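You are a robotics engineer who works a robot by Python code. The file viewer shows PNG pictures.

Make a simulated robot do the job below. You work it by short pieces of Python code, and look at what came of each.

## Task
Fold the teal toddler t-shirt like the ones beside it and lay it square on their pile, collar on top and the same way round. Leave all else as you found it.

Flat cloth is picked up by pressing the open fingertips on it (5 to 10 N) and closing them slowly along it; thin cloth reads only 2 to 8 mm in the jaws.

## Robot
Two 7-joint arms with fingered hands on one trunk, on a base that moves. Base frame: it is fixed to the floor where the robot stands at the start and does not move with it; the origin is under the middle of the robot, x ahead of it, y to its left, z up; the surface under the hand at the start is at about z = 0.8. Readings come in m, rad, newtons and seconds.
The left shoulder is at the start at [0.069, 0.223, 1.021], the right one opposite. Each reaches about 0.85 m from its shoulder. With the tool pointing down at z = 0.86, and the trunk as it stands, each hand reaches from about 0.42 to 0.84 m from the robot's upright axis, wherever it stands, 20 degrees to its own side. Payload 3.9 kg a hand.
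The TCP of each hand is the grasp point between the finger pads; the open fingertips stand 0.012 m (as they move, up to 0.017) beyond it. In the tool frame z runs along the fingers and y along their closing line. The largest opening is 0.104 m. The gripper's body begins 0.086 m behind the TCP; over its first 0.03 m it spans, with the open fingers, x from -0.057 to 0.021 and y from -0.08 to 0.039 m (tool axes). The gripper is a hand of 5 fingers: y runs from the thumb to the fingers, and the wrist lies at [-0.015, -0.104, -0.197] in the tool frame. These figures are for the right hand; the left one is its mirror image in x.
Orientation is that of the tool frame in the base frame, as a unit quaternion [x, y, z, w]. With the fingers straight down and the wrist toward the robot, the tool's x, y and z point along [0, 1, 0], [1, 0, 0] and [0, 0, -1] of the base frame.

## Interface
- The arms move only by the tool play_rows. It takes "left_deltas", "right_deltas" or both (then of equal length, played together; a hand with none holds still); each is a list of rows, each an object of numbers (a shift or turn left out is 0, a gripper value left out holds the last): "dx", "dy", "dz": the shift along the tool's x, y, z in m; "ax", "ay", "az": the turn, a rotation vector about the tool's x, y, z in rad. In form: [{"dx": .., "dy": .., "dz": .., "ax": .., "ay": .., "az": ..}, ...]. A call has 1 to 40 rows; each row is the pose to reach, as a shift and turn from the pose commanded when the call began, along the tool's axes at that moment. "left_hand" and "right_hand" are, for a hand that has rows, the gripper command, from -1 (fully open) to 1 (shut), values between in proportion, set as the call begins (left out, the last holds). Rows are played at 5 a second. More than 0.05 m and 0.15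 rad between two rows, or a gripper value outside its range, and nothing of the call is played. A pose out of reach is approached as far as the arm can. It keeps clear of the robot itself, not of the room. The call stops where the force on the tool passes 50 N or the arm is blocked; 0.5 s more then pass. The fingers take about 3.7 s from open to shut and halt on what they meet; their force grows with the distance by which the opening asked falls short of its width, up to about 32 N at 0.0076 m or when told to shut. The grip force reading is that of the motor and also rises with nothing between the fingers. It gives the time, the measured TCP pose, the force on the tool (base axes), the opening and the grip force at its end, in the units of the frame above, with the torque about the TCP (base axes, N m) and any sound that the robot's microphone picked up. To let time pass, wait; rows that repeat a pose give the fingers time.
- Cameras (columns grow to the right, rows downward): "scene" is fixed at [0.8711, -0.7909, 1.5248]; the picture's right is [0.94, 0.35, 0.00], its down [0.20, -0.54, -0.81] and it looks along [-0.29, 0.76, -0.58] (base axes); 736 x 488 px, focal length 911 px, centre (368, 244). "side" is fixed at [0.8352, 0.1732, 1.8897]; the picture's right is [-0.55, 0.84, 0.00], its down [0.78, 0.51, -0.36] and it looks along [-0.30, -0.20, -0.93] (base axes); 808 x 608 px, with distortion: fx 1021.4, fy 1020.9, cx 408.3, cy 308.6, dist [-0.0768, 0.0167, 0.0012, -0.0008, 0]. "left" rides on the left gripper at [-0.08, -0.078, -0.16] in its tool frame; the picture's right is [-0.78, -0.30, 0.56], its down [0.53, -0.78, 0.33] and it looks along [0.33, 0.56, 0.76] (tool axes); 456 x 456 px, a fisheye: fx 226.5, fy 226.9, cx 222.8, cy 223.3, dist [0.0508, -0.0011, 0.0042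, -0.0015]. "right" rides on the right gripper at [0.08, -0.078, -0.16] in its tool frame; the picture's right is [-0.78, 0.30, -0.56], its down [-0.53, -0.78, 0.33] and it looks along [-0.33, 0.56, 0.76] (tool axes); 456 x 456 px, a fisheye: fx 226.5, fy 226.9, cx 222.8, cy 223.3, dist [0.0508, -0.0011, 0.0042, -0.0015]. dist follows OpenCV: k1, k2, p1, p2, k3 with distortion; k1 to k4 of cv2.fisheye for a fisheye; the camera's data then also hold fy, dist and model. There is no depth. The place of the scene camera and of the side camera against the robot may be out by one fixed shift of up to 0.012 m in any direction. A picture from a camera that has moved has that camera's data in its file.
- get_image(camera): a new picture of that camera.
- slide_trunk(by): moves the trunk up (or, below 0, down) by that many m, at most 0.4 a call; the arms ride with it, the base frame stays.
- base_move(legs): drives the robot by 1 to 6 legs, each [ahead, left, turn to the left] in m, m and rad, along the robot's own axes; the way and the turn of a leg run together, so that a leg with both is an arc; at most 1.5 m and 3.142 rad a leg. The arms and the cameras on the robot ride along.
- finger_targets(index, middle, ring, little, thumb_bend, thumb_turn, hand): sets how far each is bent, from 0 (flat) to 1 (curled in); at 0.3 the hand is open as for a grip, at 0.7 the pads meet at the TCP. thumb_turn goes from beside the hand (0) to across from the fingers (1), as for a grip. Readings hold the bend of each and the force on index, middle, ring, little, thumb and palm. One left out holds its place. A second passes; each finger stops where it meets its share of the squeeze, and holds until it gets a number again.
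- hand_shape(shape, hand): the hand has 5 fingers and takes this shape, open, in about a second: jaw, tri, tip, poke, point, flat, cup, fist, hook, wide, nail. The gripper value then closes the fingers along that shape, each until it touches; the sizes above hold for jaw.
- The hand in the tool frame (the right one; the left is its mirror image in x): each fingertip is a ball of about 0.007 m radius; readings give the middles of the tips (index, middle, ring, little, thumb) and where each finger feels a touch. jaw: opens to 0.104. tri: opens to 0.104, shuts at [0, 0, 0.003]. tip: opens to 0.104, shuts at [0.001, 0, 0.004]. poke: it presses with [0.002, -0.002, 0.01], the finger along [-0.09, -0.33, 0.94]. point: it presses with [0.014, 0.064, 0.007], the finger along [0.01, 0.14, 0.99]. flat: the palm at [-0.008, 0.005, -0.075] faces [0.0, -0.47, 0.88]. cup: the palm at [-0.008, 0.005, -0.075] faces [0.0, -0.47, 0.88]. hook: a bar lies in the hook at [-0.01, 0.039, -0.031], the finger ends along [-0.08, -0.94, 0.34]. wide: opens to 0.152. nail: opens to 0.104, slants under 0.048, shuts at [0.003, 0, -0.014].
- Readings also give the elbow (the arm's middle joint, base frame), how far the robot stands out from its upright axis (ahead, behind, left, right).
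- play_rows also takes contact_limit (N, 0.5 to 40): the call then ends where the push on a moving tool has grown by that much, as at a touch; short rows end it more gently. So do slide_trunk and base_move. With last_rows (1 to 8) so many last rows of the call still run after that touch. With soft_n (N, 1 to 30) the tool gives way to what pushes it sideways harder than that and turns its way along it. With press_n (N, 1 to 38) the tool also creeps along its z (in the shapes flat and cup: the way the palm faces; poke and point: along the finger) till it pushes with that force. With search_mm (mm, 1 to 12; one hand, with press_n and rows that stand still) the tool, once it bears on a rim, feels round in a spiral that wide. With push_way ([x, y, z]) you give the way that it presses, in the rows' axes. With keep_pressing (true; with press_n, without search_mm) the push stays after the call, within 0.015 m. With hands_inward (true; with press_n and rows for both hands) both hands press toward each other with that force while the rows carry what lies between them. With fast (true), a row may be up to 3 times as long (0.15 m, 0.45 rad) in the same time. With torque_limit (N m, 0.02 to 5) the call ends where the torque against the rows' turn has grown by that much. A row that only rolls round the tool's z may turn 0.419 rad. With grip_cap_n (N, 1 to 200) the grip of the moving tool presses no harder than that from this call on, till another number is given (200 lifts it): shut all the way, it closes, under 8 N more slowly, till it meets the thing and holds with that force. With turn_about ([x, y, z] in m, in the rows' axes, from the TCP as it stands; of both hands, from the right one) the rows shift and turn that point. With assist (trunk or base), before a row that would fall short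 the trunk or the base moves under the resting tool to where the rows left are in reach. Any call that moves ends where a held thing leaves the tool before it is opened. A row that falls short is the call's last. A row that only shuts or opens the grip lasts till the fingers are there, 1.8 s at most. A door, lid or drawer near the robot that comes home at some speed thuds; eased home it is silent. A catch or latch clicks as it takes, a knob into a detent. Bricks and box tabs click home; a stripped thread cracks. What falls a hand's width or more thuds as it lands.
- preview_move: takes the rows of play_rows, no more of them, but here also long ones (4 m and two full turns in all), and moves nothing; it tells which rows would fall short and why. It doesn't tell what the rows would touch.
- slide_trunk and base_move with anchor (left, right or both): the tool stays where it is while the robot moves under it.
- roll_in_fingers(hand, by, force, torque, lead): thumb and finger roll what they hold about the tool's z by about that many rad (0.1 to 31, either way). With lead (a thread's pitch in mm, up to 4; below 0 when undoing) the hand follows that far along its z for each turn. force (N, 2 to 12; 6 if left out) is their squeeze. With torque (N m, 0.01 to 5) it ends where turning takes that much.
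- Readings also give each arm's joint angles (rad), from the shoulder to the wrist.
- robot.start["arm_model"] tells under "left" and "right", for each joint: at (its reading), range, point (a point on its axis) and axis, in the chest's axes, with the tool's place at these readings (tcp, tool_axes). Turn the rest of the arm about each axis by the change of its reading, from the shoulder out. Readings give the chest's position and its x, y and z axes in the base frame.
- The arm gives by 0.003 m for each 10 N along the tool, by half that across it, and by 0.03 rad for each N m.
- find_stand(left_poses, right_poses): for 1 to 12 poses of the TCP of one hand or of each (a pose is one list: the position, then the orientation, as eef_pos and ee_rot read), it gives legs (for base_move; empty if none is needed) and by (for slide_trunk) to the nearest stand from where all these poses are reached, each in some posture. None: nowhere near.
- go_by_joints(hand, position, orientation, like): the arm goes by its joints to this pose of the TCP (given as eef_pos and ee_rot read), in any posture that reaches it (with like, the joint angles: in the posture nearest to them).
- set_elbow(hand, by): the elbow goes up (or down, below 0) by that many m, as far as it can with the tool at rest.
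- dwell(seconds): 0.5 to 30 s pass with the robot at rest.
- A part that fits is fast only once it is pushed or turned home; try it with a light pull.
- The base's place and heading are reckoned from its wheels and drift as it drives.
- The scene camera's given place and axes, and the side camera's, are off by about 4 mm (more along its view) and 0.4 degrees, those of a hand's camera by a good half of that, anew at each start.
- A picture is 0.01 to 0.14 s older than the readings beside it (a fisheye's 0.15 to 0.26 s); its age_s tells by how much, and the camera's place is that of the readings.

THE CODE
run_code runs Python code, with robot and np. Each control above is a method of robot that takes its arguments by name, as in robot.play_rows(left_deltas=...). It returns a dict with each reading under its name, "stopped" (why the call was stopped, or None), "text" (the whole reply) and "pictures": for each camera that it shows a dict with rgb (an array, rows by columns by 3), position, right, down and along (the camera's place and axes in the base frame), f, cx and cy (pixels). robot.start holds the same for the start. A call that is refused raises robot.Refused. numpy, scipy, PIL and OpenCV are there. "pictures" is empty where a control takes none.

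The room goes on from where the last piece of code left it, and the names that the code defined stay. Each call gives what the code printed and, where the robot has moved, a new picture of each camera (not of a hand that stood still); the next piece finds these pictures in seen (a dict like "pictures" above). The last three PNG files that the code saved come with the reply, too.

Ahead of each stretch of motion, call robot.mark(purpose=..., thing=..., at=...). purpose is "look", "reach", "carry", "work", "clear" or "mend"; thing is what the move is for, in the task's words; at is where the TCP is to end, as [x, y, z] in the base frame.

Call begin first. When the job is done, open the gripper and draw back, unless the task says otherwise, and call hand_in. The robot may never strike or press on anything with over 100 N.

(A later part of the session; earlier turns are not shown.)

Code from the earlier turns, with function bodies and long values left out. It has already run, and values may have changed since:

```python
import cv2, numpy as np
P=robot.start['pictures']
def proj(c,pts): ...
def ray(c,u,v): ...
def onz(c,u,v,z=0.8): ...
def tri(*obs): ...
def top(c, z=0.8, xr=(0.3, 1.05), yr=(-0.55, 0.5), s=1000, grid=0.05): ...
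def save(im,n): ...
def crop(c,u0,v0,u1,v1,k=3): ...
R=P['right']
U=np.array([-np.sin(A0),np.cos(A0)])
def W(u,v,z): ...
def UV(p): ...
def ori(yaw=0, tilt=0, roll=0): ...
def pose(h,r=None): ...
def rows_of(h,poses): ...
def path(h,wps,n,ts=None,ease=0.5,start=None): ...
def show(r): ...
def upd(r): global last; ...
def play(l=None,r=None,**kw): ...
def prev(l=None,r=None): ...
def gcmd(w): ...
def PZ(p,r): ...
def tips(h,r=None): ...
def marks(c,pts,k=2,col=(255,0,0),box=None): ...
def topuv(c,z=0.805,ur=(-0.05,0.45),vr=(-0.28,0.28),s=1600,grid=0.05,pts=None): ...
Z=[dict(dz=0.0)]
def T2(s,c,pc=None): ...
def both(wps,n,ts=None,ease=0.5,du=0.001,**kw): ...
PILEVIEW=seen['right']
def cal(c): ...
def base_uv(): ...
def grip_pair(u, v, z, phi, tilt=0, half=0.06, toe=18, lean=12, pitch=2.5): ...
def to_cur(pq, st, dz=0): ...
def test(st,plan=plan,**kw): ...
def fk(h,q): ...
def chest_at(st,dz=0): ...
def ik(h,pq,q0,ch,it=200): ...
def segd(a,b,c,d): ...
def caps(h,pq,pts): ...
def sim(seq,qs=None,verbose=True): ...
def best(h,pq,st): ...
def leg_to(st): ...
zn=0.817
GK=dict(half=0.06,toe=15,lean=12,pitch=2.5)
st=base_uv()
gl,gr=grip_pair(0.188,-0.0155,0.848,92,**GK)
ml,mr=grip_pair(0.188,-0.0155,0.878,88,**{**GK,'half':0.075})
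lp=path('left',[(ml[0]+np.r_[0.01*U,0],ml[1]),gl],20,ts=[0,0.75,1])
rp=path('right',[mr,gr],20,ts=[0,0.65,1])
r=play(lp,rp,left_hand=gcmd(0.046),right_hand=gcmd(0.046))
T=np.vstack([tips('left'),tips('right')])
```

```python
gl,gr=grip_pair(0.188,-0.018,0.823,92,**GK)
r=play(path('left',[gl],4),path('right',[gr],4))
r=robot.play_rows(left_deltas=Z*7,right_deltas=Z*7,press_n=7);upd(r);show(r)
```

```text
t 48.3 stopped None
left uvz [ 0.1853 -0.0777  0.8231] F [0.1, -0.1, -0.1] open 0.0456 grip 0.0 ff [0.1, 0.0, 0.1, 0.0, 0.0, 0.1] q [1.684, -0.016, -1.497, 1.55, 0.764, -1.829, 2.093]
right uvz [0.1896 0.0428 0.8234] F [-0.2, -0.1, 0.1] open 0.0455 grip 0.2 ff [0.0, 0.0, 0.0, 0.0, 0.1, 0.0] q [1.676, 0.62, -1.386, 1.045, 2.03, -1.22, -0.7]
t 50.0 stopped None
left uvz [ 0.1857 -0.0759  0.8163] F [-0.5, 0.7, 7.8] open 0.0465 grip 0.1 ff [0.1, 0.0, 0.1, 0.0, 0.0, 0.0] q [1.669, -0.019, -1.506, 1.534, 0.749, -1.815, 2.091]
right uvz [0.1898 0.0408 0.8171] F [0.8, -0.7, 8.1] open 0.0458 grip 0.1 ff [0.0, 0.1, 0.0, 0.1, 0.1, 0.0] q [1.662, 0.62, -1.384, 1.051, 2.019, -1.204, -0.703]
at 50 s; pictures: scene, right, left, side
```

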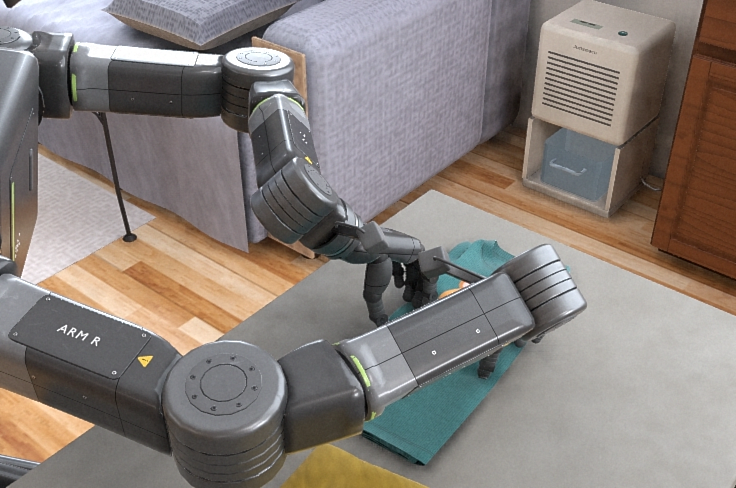

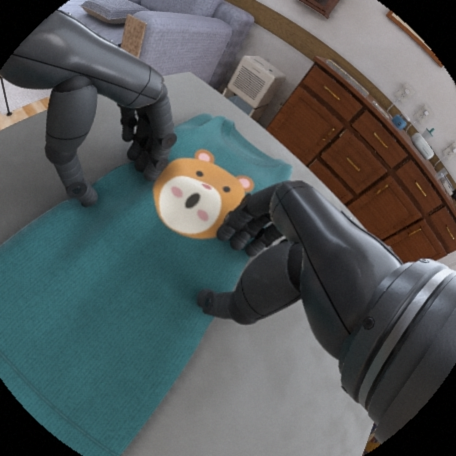

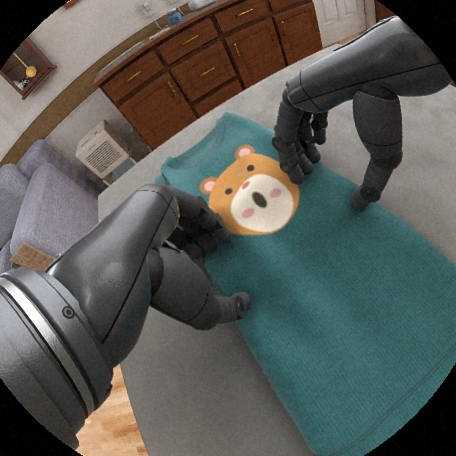

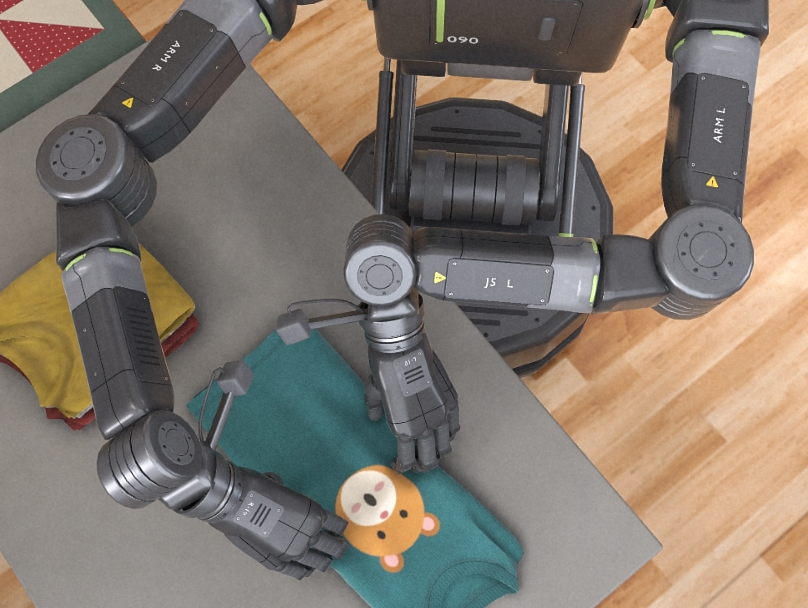

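```python
r=robot.play_rows(left_deltas=Z*8,right_deltas=Z*8,press_n=7,left_hand=1,right_hand=1);upd(r);show(r)
```

```text
t 53.8 stopped None
left uvz [ 0.1858 -0.0753  0.8166] F [0.1, -0.4, 6.9] open 0.0 grip 32.0 ff [0.0, 0.1, 0.1, 0.1, 0.0, 0.0] q [1.669, -0.019, -1.503, 1.534, 0.747, -1.815, 2.089]
right uvz [0.19   0.0403 0.817 ] F [0.2, -0.2, 6.9] open 0.0 grip 32.3 ff [0.0, 0.0, 0.1, 0.1, 0.0, 0.0] q [1.662, 0.621, -1.384, 1.054, 2.019, -1.204, -0.7]
at 54 s; pictures: scene, right, left, side
```

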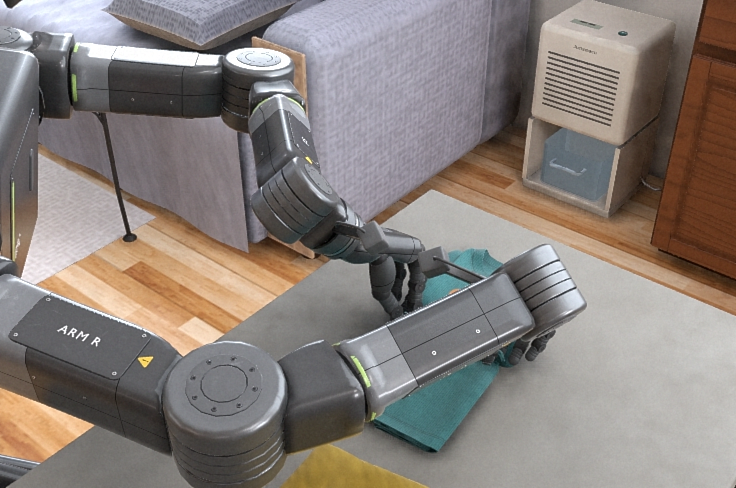

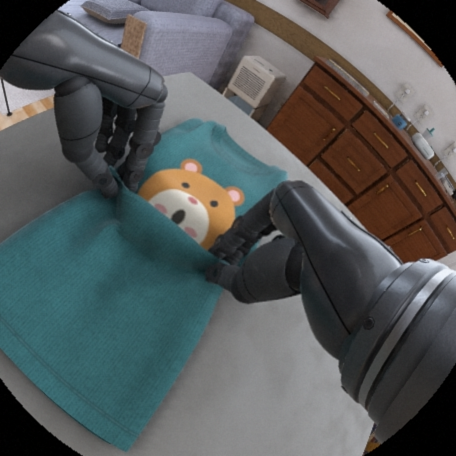

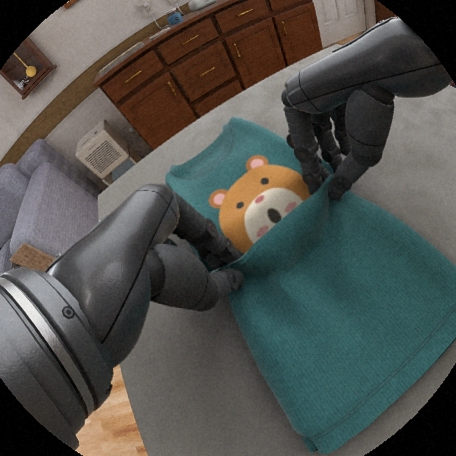

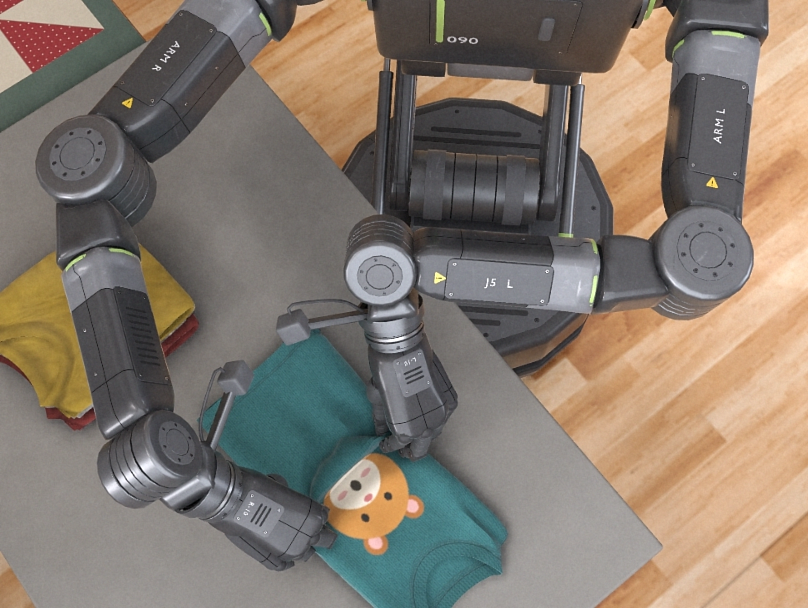

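```python
GK['half']=0.058
def pair_path(wps,n,ts=None,ease=0.5):
    ps=[grip_pair(*w,**GK) for w in wps]
    if ts is None:
        c=np.array([(pose('left')[0]+pose('right')[0])/2]+[(p[0][0]+p[1][0])/2 for p in ps]);d=np.linalg.norm(np.diff(c,axis=0),axis=1)+1e-4;ts=np.r_[0,np.cumsum(d)]/d.sum()
    return path('left',[p[0] for p in ps],n,ts,ease),path('right',[p[1] for p in ps],n,ts,ease)
prev(*pair_path([(0.197,-0.018,0.85,92,0),(0.23,-0.019,0.915,92,5),(0.255,-0.02,0.99,91,12),(0.24,-0.02,1.07,86,15)],10))
robot.mark(purpose="work",thing="teal t-shirt: lift by the middle so it hangs folded in half",at=W(0.24,-0.02,1.07).tolist())
r=play(*pair_path([(0.197,-0.018,0.85,92,0),(0.232,-0.019,0.92,92,5)],10))
```

```text
every row is in reach
left fingertips at the last pose, as now bent (base frame): [[0.641, 0.072, 1.064], [0.629, 0.082, 1.063], [0.609, 0.087, 1.062], [0.596, 0.095, 1.073], [0.627, 0.062, 1.06]]
right fingertips at the last pose, as now bent (base frame): [[0.733, 0.04, 1.064], [0.75, 0.04, 1.064], [0.766, 0.031, 1.061], [0.784, 0.029, 1.072], [0.738, 0.024, 1.061]]
t 56.9 stopped None
left uvz [ 0.23   -0.077   0.9156] F [0.7, -0.5, -0.5] open 0.0 grip 31.8 ff [0.0, 0.0, 0.0, 0.0, 0.0, 0.0] q [1.925, 0.035, -1.517, 1.504, 0.929, -1.817, 1.981]
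right uvz [0.2338 0.0395 0.9153] F [-0.3, -0.3, -0.4] open 0.0 grip 32.3 ff [0.1, 0.0, 0.1, 0.0, 0.0, 0.0] q [1.801, 0.499, -1.319, 0.892, 2.042, -1.297, -0.677]
at 57 s; pictures: scene, right, left, side
```

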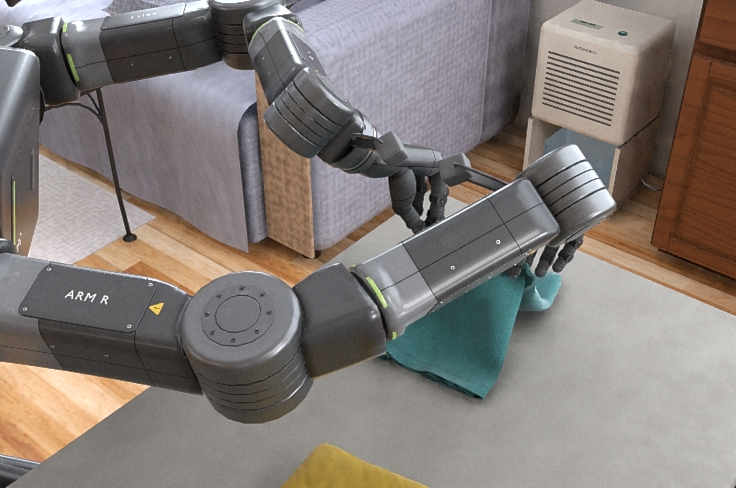

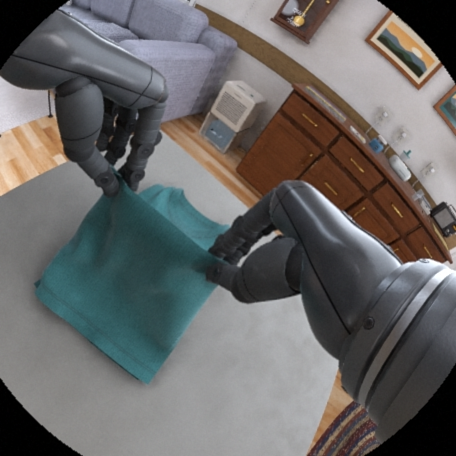

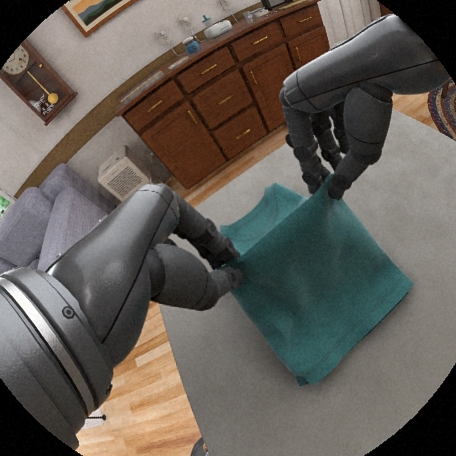

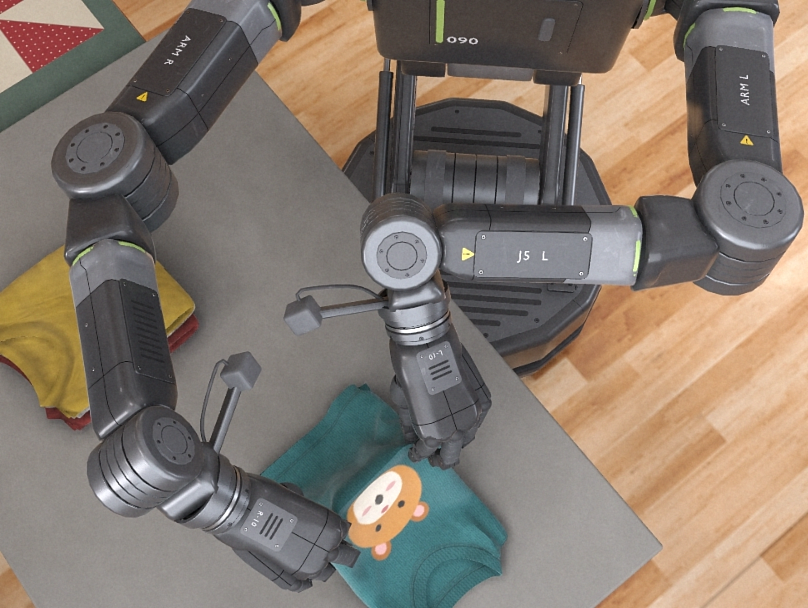

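```python
pp=pair_path([(0.262,-0.02,0.98,92,10),(0.28,-0.022,1.025,88,15),(0.29,-0.03,1.08,68,20)],16,ts=[0,0.36,0.62,1])
res=prev(*pp)
if 'every row' in res['text']: r=play(*pp)
```

```text
every row is in reach
left fingertips at the last pose, as now bent (base frame): [[0.653, 0.137, 1.079], [0.645, 0.149, 1.079], [0.627, 0.16, 1.076], [0.616, 0.171, 1.088], [0.638, 0.132, 1.075]]
right fingertips at the last pose, as now bent (base frame): [[0.731, 0.077, 1.08], [0.747, 0.071, 1.08], [0.76, 0.058, 1.077], [0.775, 0.049, 1.088], [0.731, 0.06, 1.075]]
t 63.6 stopped None
left uvz [ 0.3114 -0.0836  1.0812] F [0.6, 0.0, -0.5] open 0.0 grip 31.3 ff [0.0, 0.0, 0.1, 0.0, 0.0, 0.1] q [2.18, 0.293, -1.454, 1.539, 0.958, -1.499, 1.384]
right uvz [0.2685 0.0236 1.0803] F [-0.1, -0.1, -0.5] open 0.0 grip 31.8 ff [0.0, 0.1, 0.1, 0.0, 0.1, 0.1] q [2.07, 0.602, -1.396, 1.216, 1.845, -0.944, -0.037]
at 64 s; pictures: scene, right, left, side
```

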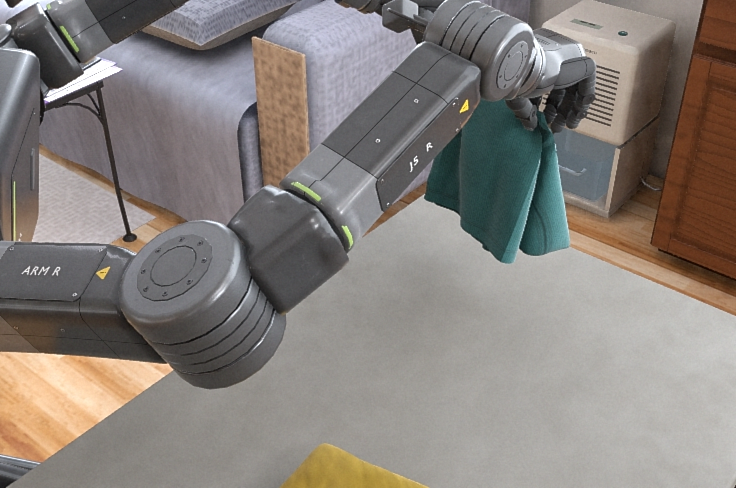

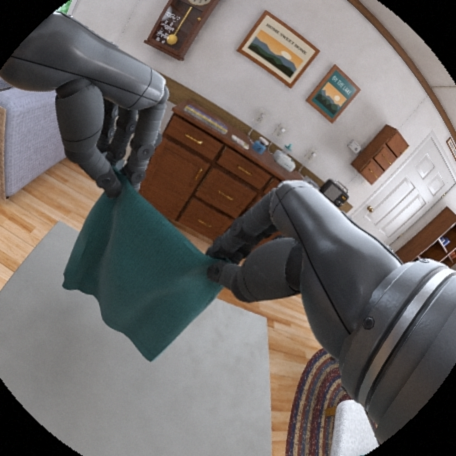

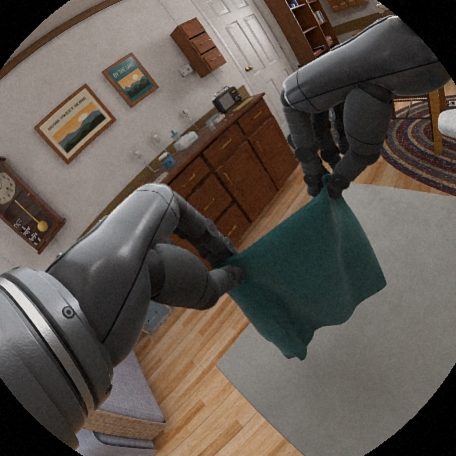

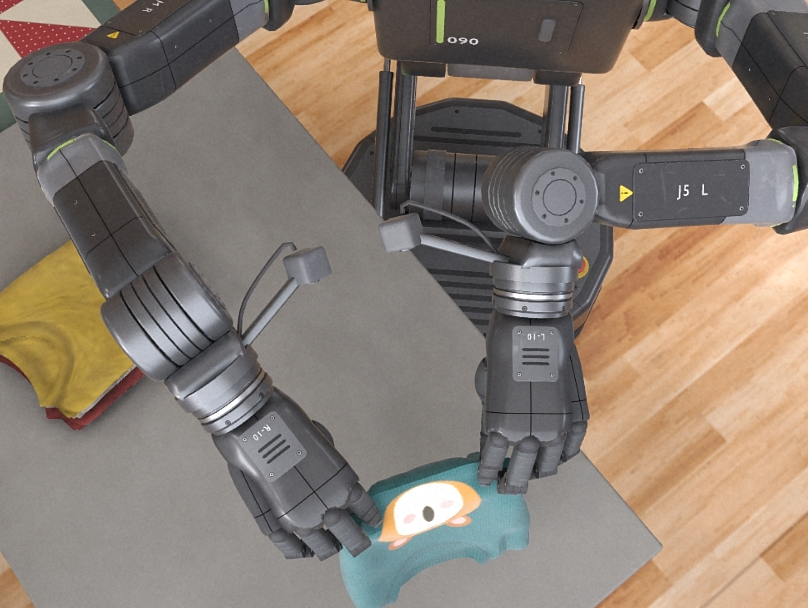

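```python
save(crop(seen['scene'],400,60,620,290,4.5),'a.png');save(np.hstack([crop(seen['left'],210,160,410,380,4),crop(seen['right'],45,160,245,380,4)]),'b.png');save(crop(seen['side'],320,430,560,608,4),'c.png')
def rel(p):
    c=(pose('left')[0]+pose('right')[0])/2;d=pose('left')[0]-pose('right')[0];d[2]=0;d/=np.linalg.norm(d);f=np.cross(d,[0,0,1]);e=np.array(p)-c
    return dict(fwd=round(e@f,3),left=round(e@d,3),dz=round(e[2],3),z=round(p[2],3))
p,e=tri((seen['left'],386,286),(seen['right'],151,361),(cal(seen['scene']),508,263));print('hem right',rel(p),e)
p,e=tri((seen['left'],303,359),(seen['right'],64,286),(cal(seen['scene']),425,199));print('hem left',rel(p),e)
p,e=tri((cal(seen['side']),388,603),(cal(seen['scene']),569,246));print('collar right',rel(p),e)
```

```text
hem right {'fwd': np.float64(-0.039), 'left': np.float64(-0.077), 'dz': np.float64(-0.17), 'z': np.float64(0.911)} [0.0057, 0.001, 0.0047]
hem left {'fwd': np.float64(-0.046), 'left': np.float64(0.068), 'dz': np.float64(-0.158), 'z': np.float64(0.922)} [0.002, 0.0026, 0.0006]
collar right {'fwd': np.float64(0.059), 'left': np.float64(-0.066), 'dz': np.float64(-0.186), 'z': np.float64(0.895)} [0.0078, 0.0078]
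at 64 s; pictures: a.png, b.png, c.png
```

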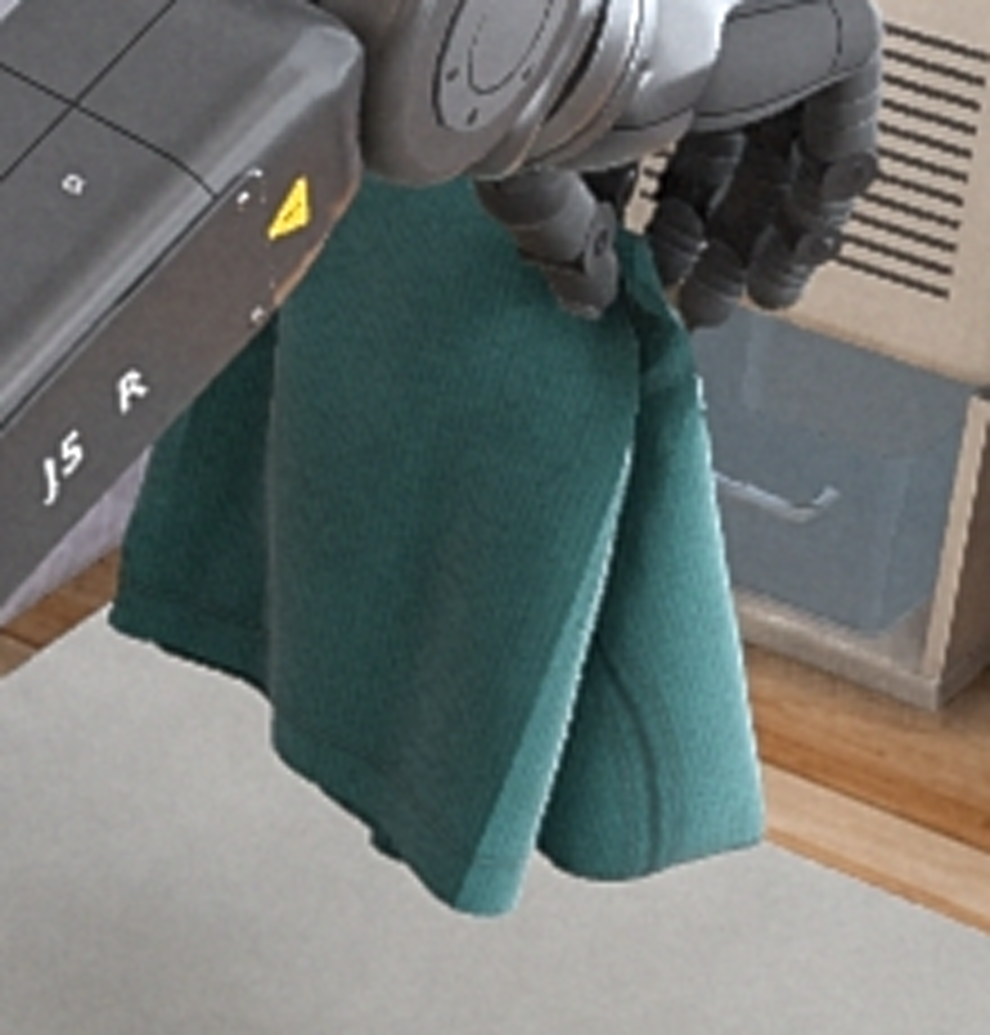

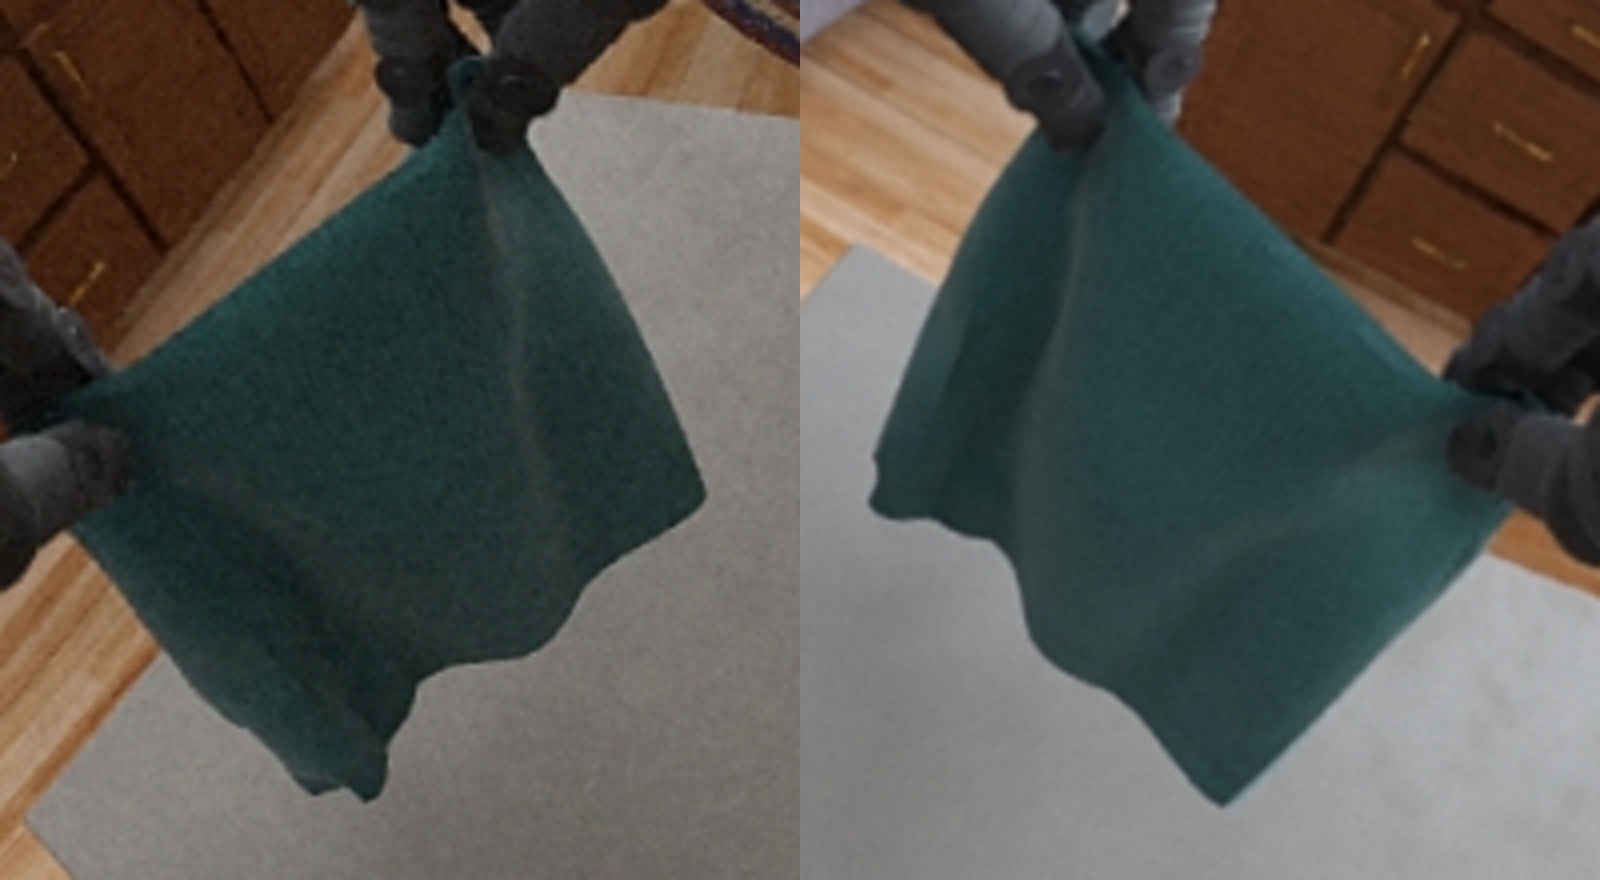

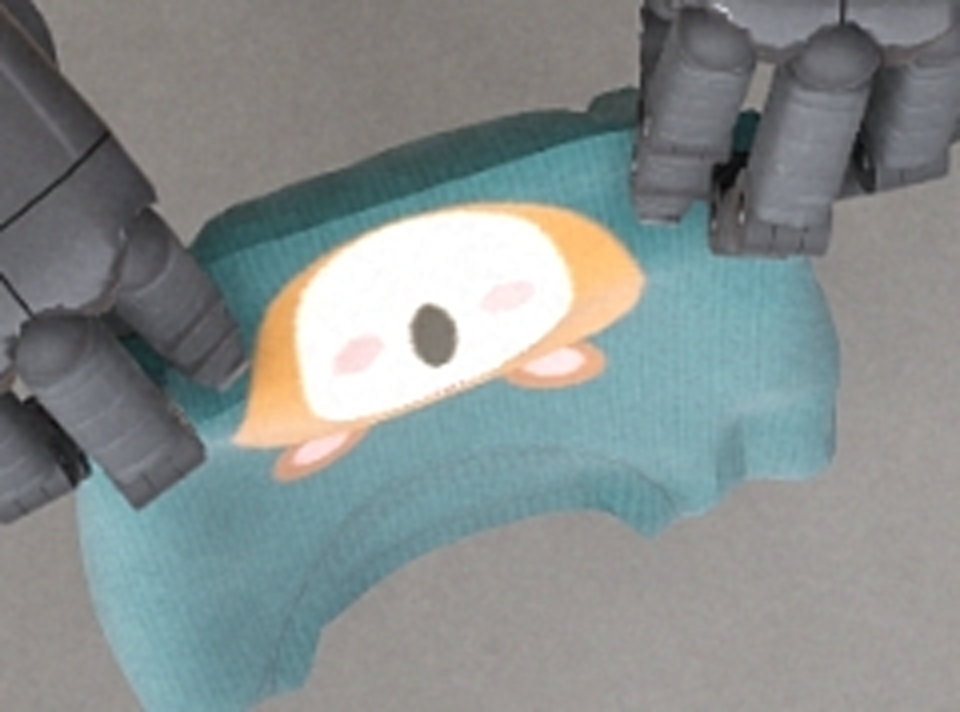

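```python
save(np.hstack([topuv(cal(P['side']),z=0.854,ur=(-0.26,-0.02),vr=(-0.05,0.24),s=3000,grid=0.02),topuv(PILEVIEW,z=0.854,ur=(-0.26,-0.02),vr=(-0.05,0.24),s=3000,grid=0.02)]),'a.png')
pl2=[(-0.15,0.12,1.08,27,20),(-0.127,0.23,1.06,3.4,40),(-0.129,0.19,1.015,3.4,45),(-0.133,0.11,0.95,3.4,52),(-0.139,0.015,0.88,3.4,60),(-0.142,-0.04,0.89,3.4,50)]
for st in[(-0.15,-0.58,3.4),(-0.14,-0.56,5),(-0.15,-0.60,3.4)]:
    test(st,pl2,**GK)
sim([((-0.15,-0.58,3.4),grip_pair(*p,**GK)) for p in pl2])
a,b=grip_pair(-0.139,0.015,0.88,3.4,60,**GK)
for nm,t in dict(thumbtip=(0,-0.01,0.004),thumbmid=(0,-0.03,-0.02),thenar=(0,-0.055,-0.065),wrist=(-0.015,-0.104,-0.197),cam=(0.085,-0.086,-0.171),little=(-0.042,0.001,-0.012),ring=(-0.027,0,0)).items(): print(nm,UV(b[0]+b[1].apply(t)))
```

```text
(-0.15, -0.58, 3.4) ['every row is in reach']
(-0.14, -0.56, 5) ['every row is in reach']
(-0.15, -0.6, 3.4) ['every row is in reach']
l e0.000 q[ 2.1  0.2 -1.5  1.3  0.9 -1.4  1.3] el[ 0.15 -0.23  1.14] r e0.000 q[ 2.   0.4 -1.4  0.9  1.9 -1.  -0.2] el[-0.47 -0.2   1.11]  gap 0.027 cam-cam
l e0.000 q[ 2.   0.3 -1.5  1.   0.9 -0.6  0.8] el[ 0.17 -0.22  1.08] r e0.000 q[ 2.   0.4 -1.7  1.   1.  -0.5  0.8] el[-0.46 -0.19  1.1 ]  gap 0.027 cam-cam
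l e0.000 q[ 1.8  0.4 -1.5  1.3  0.4 -0.6  1.1] el[ 0.21 -0.23  1.04] r e0.000 q[ 1.9  0.5 -1.5  1.4  0.5 -0.6  1.1] el[-0.5  -0.2   1.05]  gap 0.027 cam-cam
l e0.000 q[ 1.6  0.6 -1.4  1.8 -0.1 -0.8  1.4] el[ 0.25 -0.26  0.96] r e0.000 q[ 1.6  0.7 -1.4  1.8 -0.1 -0.8  1.4] el[-0.55 -0.23  0.97]  gap 0.027 cam-cam
l e0.000 q[ 1.3  0.7 -1.4  2.  -0.6 -1.   1.5] el[ 0.27 -0.3   0.89] r e0.000 q[ 1.3  0.8 -1.4  2.1 -0.6 -0.9  1.6] el[-0.58 -0.28  0.9 ]  gap 0.027 cam-cam
l e0.000 q[ 1.3  0.7 -1.4  2.3 -0.3 -1.2  1.4] el[ 0.28 -0.3   0.91] r e0.000 q[ 1.3  0.9 -1.4  2.3 -0.3 -1.1  1.4] el[-0.59 -0.28  0.93]  gap 0.027 cam-cam
thumbtip [-0.1986  0.0174  0.8694]
thumbmid [-0.2104 -0.011   0.8642]
thenar [-0.2291 -0.059   0.8652]
wrist [-0.291  -0.1838  0.8906]
cam [-0.1867 -0.1907  0.8816]
little [-0.2386  0.0242  0.8917]
ring [-0.2219  0.0282  0.8831]
at 67 s; pictures: scene, side, a.png
```

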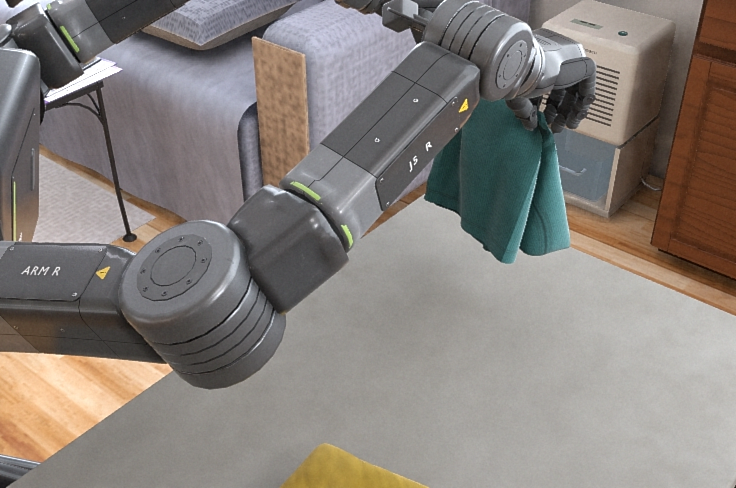

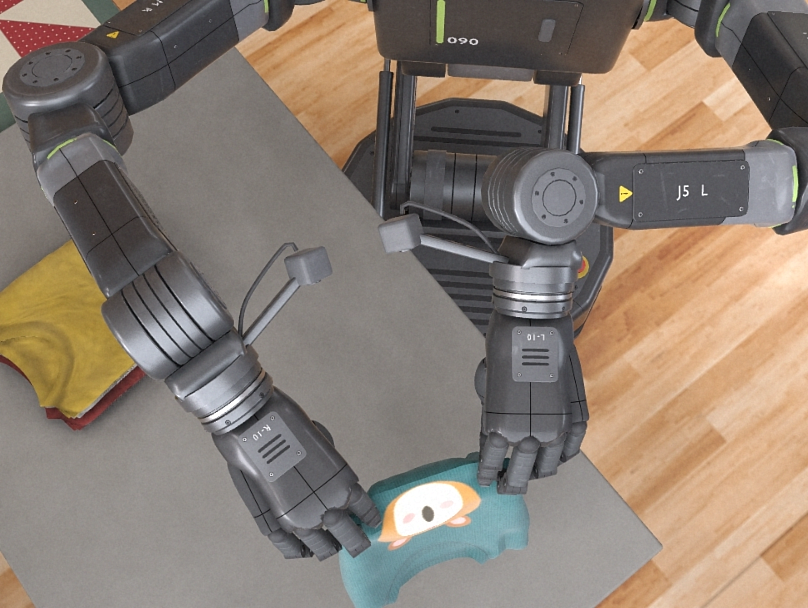

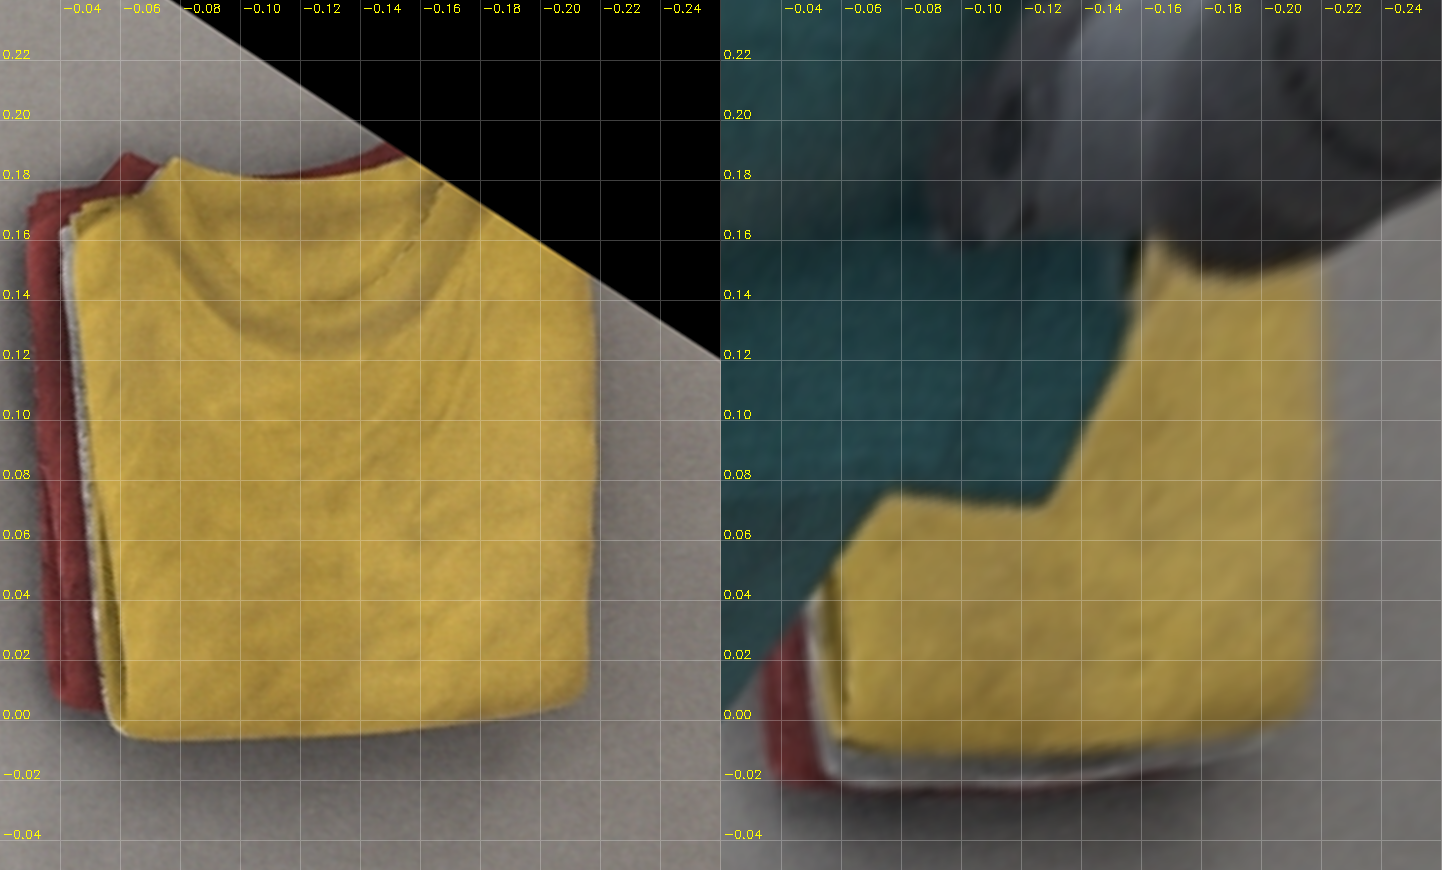

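```python
lg=leg_to((-0.138,-0.57,4));print(lg)
robot.mark(purpose="carry",thing="folded teal t-shirt onto the pile",at=W(-0.137,0.015,0.885).tolist())
r=upd(robot.base_move(legs=[lg]));show(r);print(base_uv(),r['left_elbow'],r['right_elbow'])
```

```text
[-0.03612314003587206, 0.009373393484495398, -0.7028401993533507]
t 69.7 stopped None
left uvz [-0.0954  0.0608  1.0809] F [0.8, -0.5, -0.6] open 0.0 grip 32.0 ff [0.0, 0.0, 0.0, 0.1, 0.1, 0.0] q [2.18, 0.293, -1.454, 1.541, 0.958, -1.499, 1.386]
right uvz [-0.1976  0.1139  1.0803] F [-0.4, 0.1, -0.5] open 0.0 grip 31.9 ff [0.0, 0.0, 0.1, 0.1, 0.1, 0.0] q [2.073, 0.604, -1.4, 1.223, 1.836, -0.942, -0.021]
(np.float64(-0.1325), np.float64(-0.5677), np.float64(3.5324778612788768)) [0.472, 0.05, 1.147] [0.304, -0.622, 1.105]
at 70 s; pictures: scene, right, left, side
```

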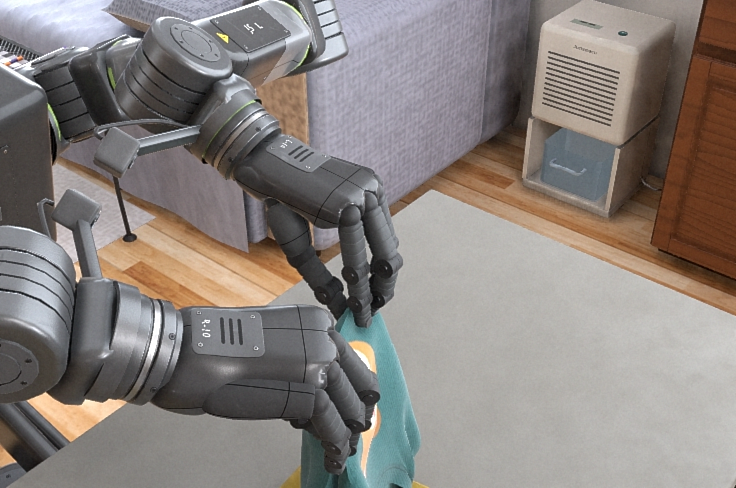

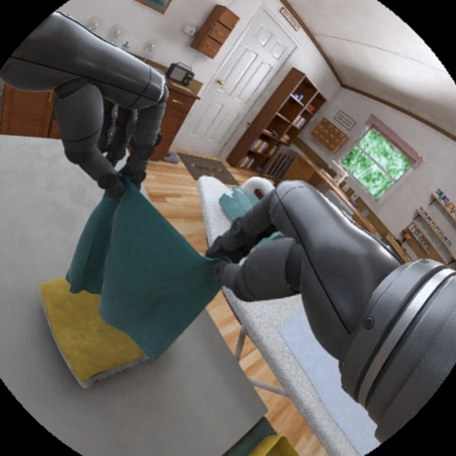

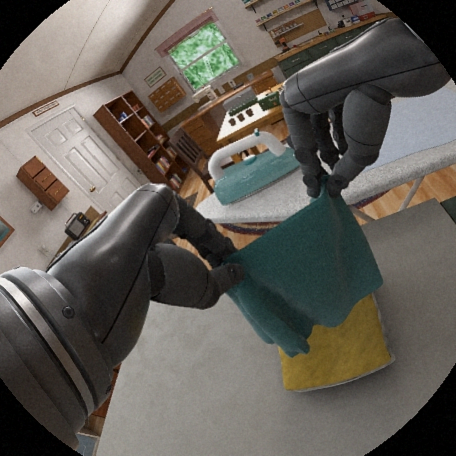

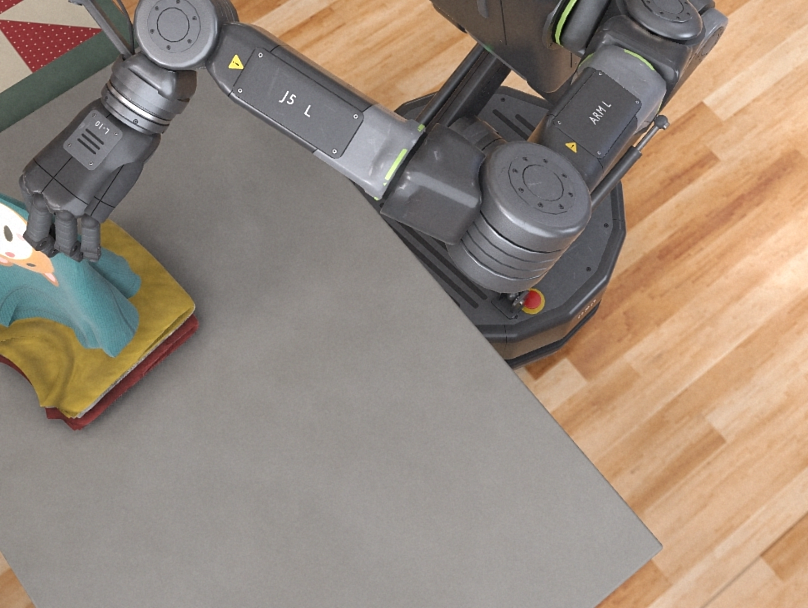

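```python
def th(l,r_):
    p,e=tri((seen['left'],*l),(seen['right'],*r_));return UV(p),e
print('board tip',th((176,205),(199,178)))
print('board near edge by z',[UV(onz(seen['left'],*uv,z)) for z in(0.85,0.92) for uv in[(250,222),(400,181)]])
print('pile near-left',th((285,388),(42,284)),'near-right',th((394,358),(83,381)))
print('hem right',th((383,287),(155,358)),'hem left',th((306,354),(67,277)))
save(np.hstack([topuv(seen[h],z=0.852,ur=(-0.26,-0.02),vr=(-0.05,0.24),s=3000,grid=0.02) for h in('left','right')]),'a.png')
save(np.hstack([crop(seen['left'],160,110,456,410,2.7),crop(seen['right'],24,110,320,410,2.7)]),'b.png')
```

```text
board tip (array([-0.0325,  0.1958,  1.0753]), [0.0284, 0.0284])
board near edge by z [array([-0.0053,  0.3967,  0.85  ]), array([-0.3793,  0.3214,  0.85  ]), array([-0.0399,  0.3073,  0.92  ]), array([-0.3407,  0.2468,  0.92  ])]
pile near-left (array([-0.0577, -0.0062,  0.847 ]), [0.0015, 0.0015]) near-right (array([-0.2176,  0.001 ,  0.8658]), [0.0031, 0.0031])
hem right (array([-0.2316,  0.0976,  0.8897]), [0.0054, 0.0054]) hem left (array([-0.125 ,  0.0099,  0.9768]), [0.0056, 0.0056])
at 70 s; pictures: a.png, b.png
```

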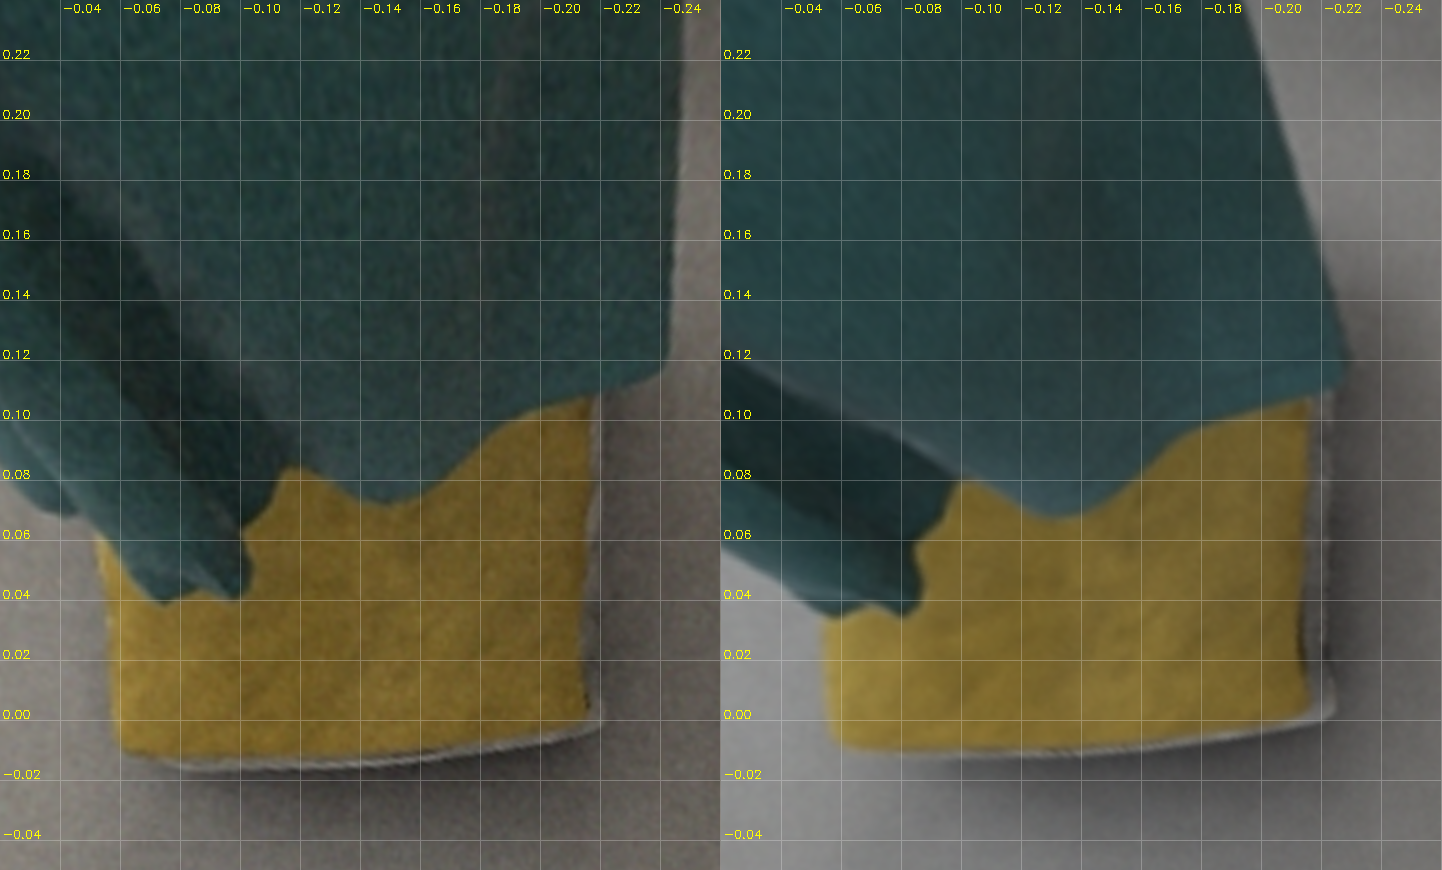

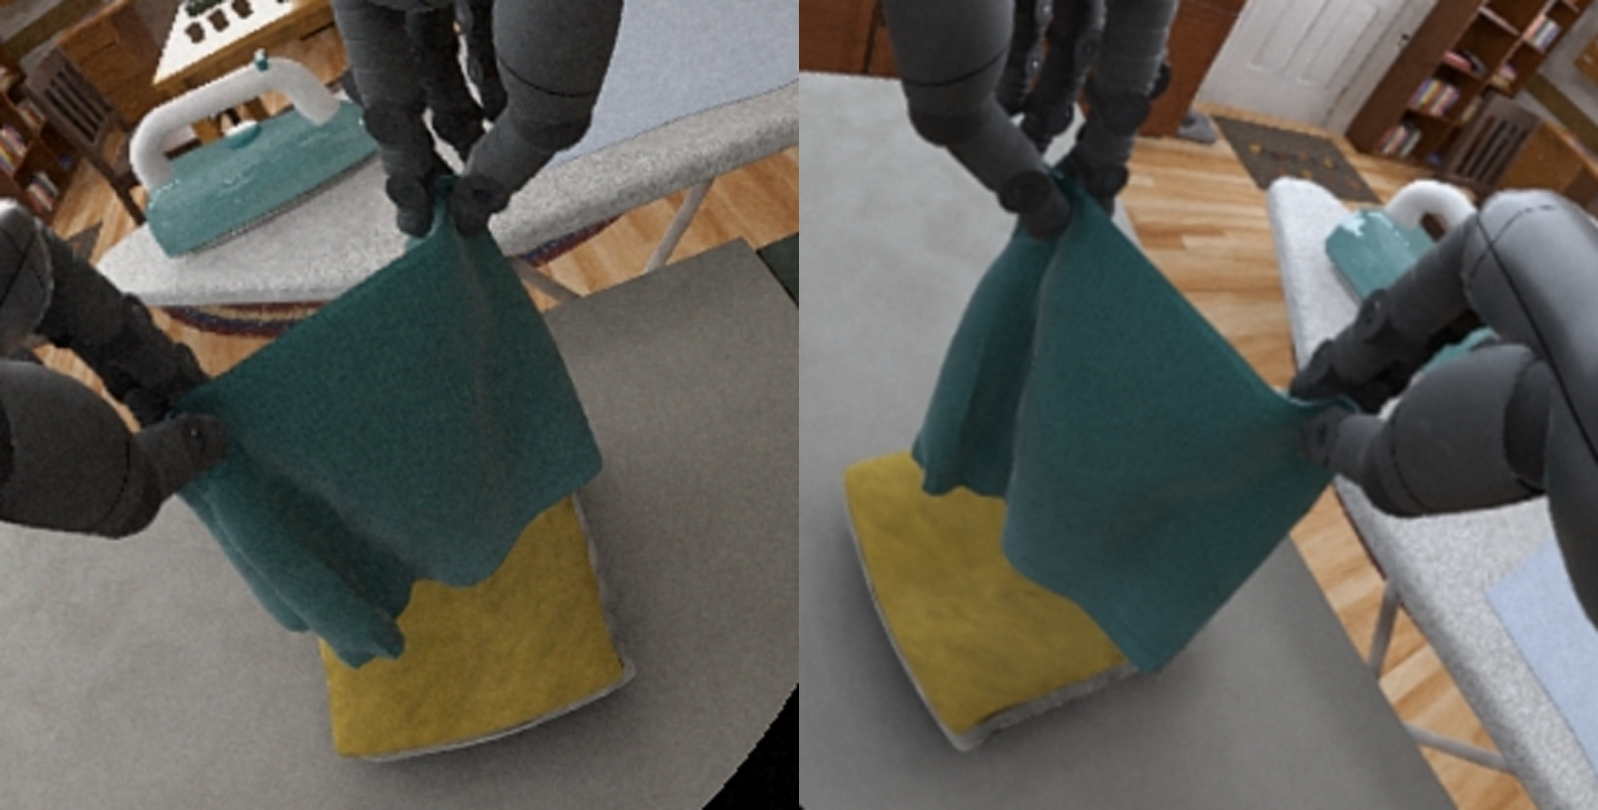

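```python
p,e=tri((R,264,62),(PILEVIEW,152,154),(seen['left'],184,213),(seen['right'],205,177));print(UV(p),e)
p,e=tri((R,293,85),(seen['right'],218,200),(seen['left'],214,186));print('iron',UV(p),e)
for z in(0.85,0.88): print([UV(onz(seen['right'],*uv,z)) for uv in[(206,230),(240,315),(300,400)]])
```

```text
[0.1822 0.4953 0.8845] [0.0157, 0.0136, 0.0308, 0.0101]
iron [0.0507 0.4655 0.9171] [0.0202, 0.0191, 0.0382]
[array([-0.007 ,  0.3988,  0.85  ]), array([-0.2377,  0.3308,  0.85  ]), array([-0.4686,  0.3293,  0.85  ])]
[array([-0.0269,  0.3631,  0.88  ]), array([-0.2382,  0.3008,  0.88  ]), array([-0.4498,  0.2995,  0.88  ])]
at 70 s; pictures: none, as the robot has not moved
```

```python
pp=pair_path([(-0.132,0.155,1.072,12,33),(-0.1235,0.205,1.045,3.7,47)],14)
res=prev(*pp)
if 'every row' in res['text']: r=play(*pp)
```

```text
every row is in reach
left fingertips at the last pose, as now bent (base frame): [[0.823, -0.314, 1.048], [0.828, -0.299, 1.049], [0.832, -0.278, 1.045], [0.832, -0.263, 1.057], [0.813, -0.305, 1.04]]
right fingertips at the last pose, as now bent (base frame): [[0.8, -0.407, 1.046], [0.803, -0.426, 1.049], [0.797, -0.443, 1.046], [0.791, -0.459, 1.057], [0.791, -0.418, 1.039]]
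t 76.9 stopped None
left uvz [-0.0657  0.2021  1.0451] F [0.6, -0.9, -1.8] open 0.0 grip 32.0 ff [0.1, 0.0, 0.0, 0.0, 0.1, 0.0] q [1.892, 0.41, -1.485, 1.335, 0.424, -0.661, 1.155]
right uvz [-0.1824  0.2087  1.0444] F [0.0, 1.0, -0.5] open 0.0 grip 32.0 ff [0.0, 0.1, 0.1, 0.0, 0.1, 0.1] q [1.885, 0.564, -1.475, 1.389, 0.518, -0.565, 1.047]
at 77 s; pictures: scene, right, left, side
```

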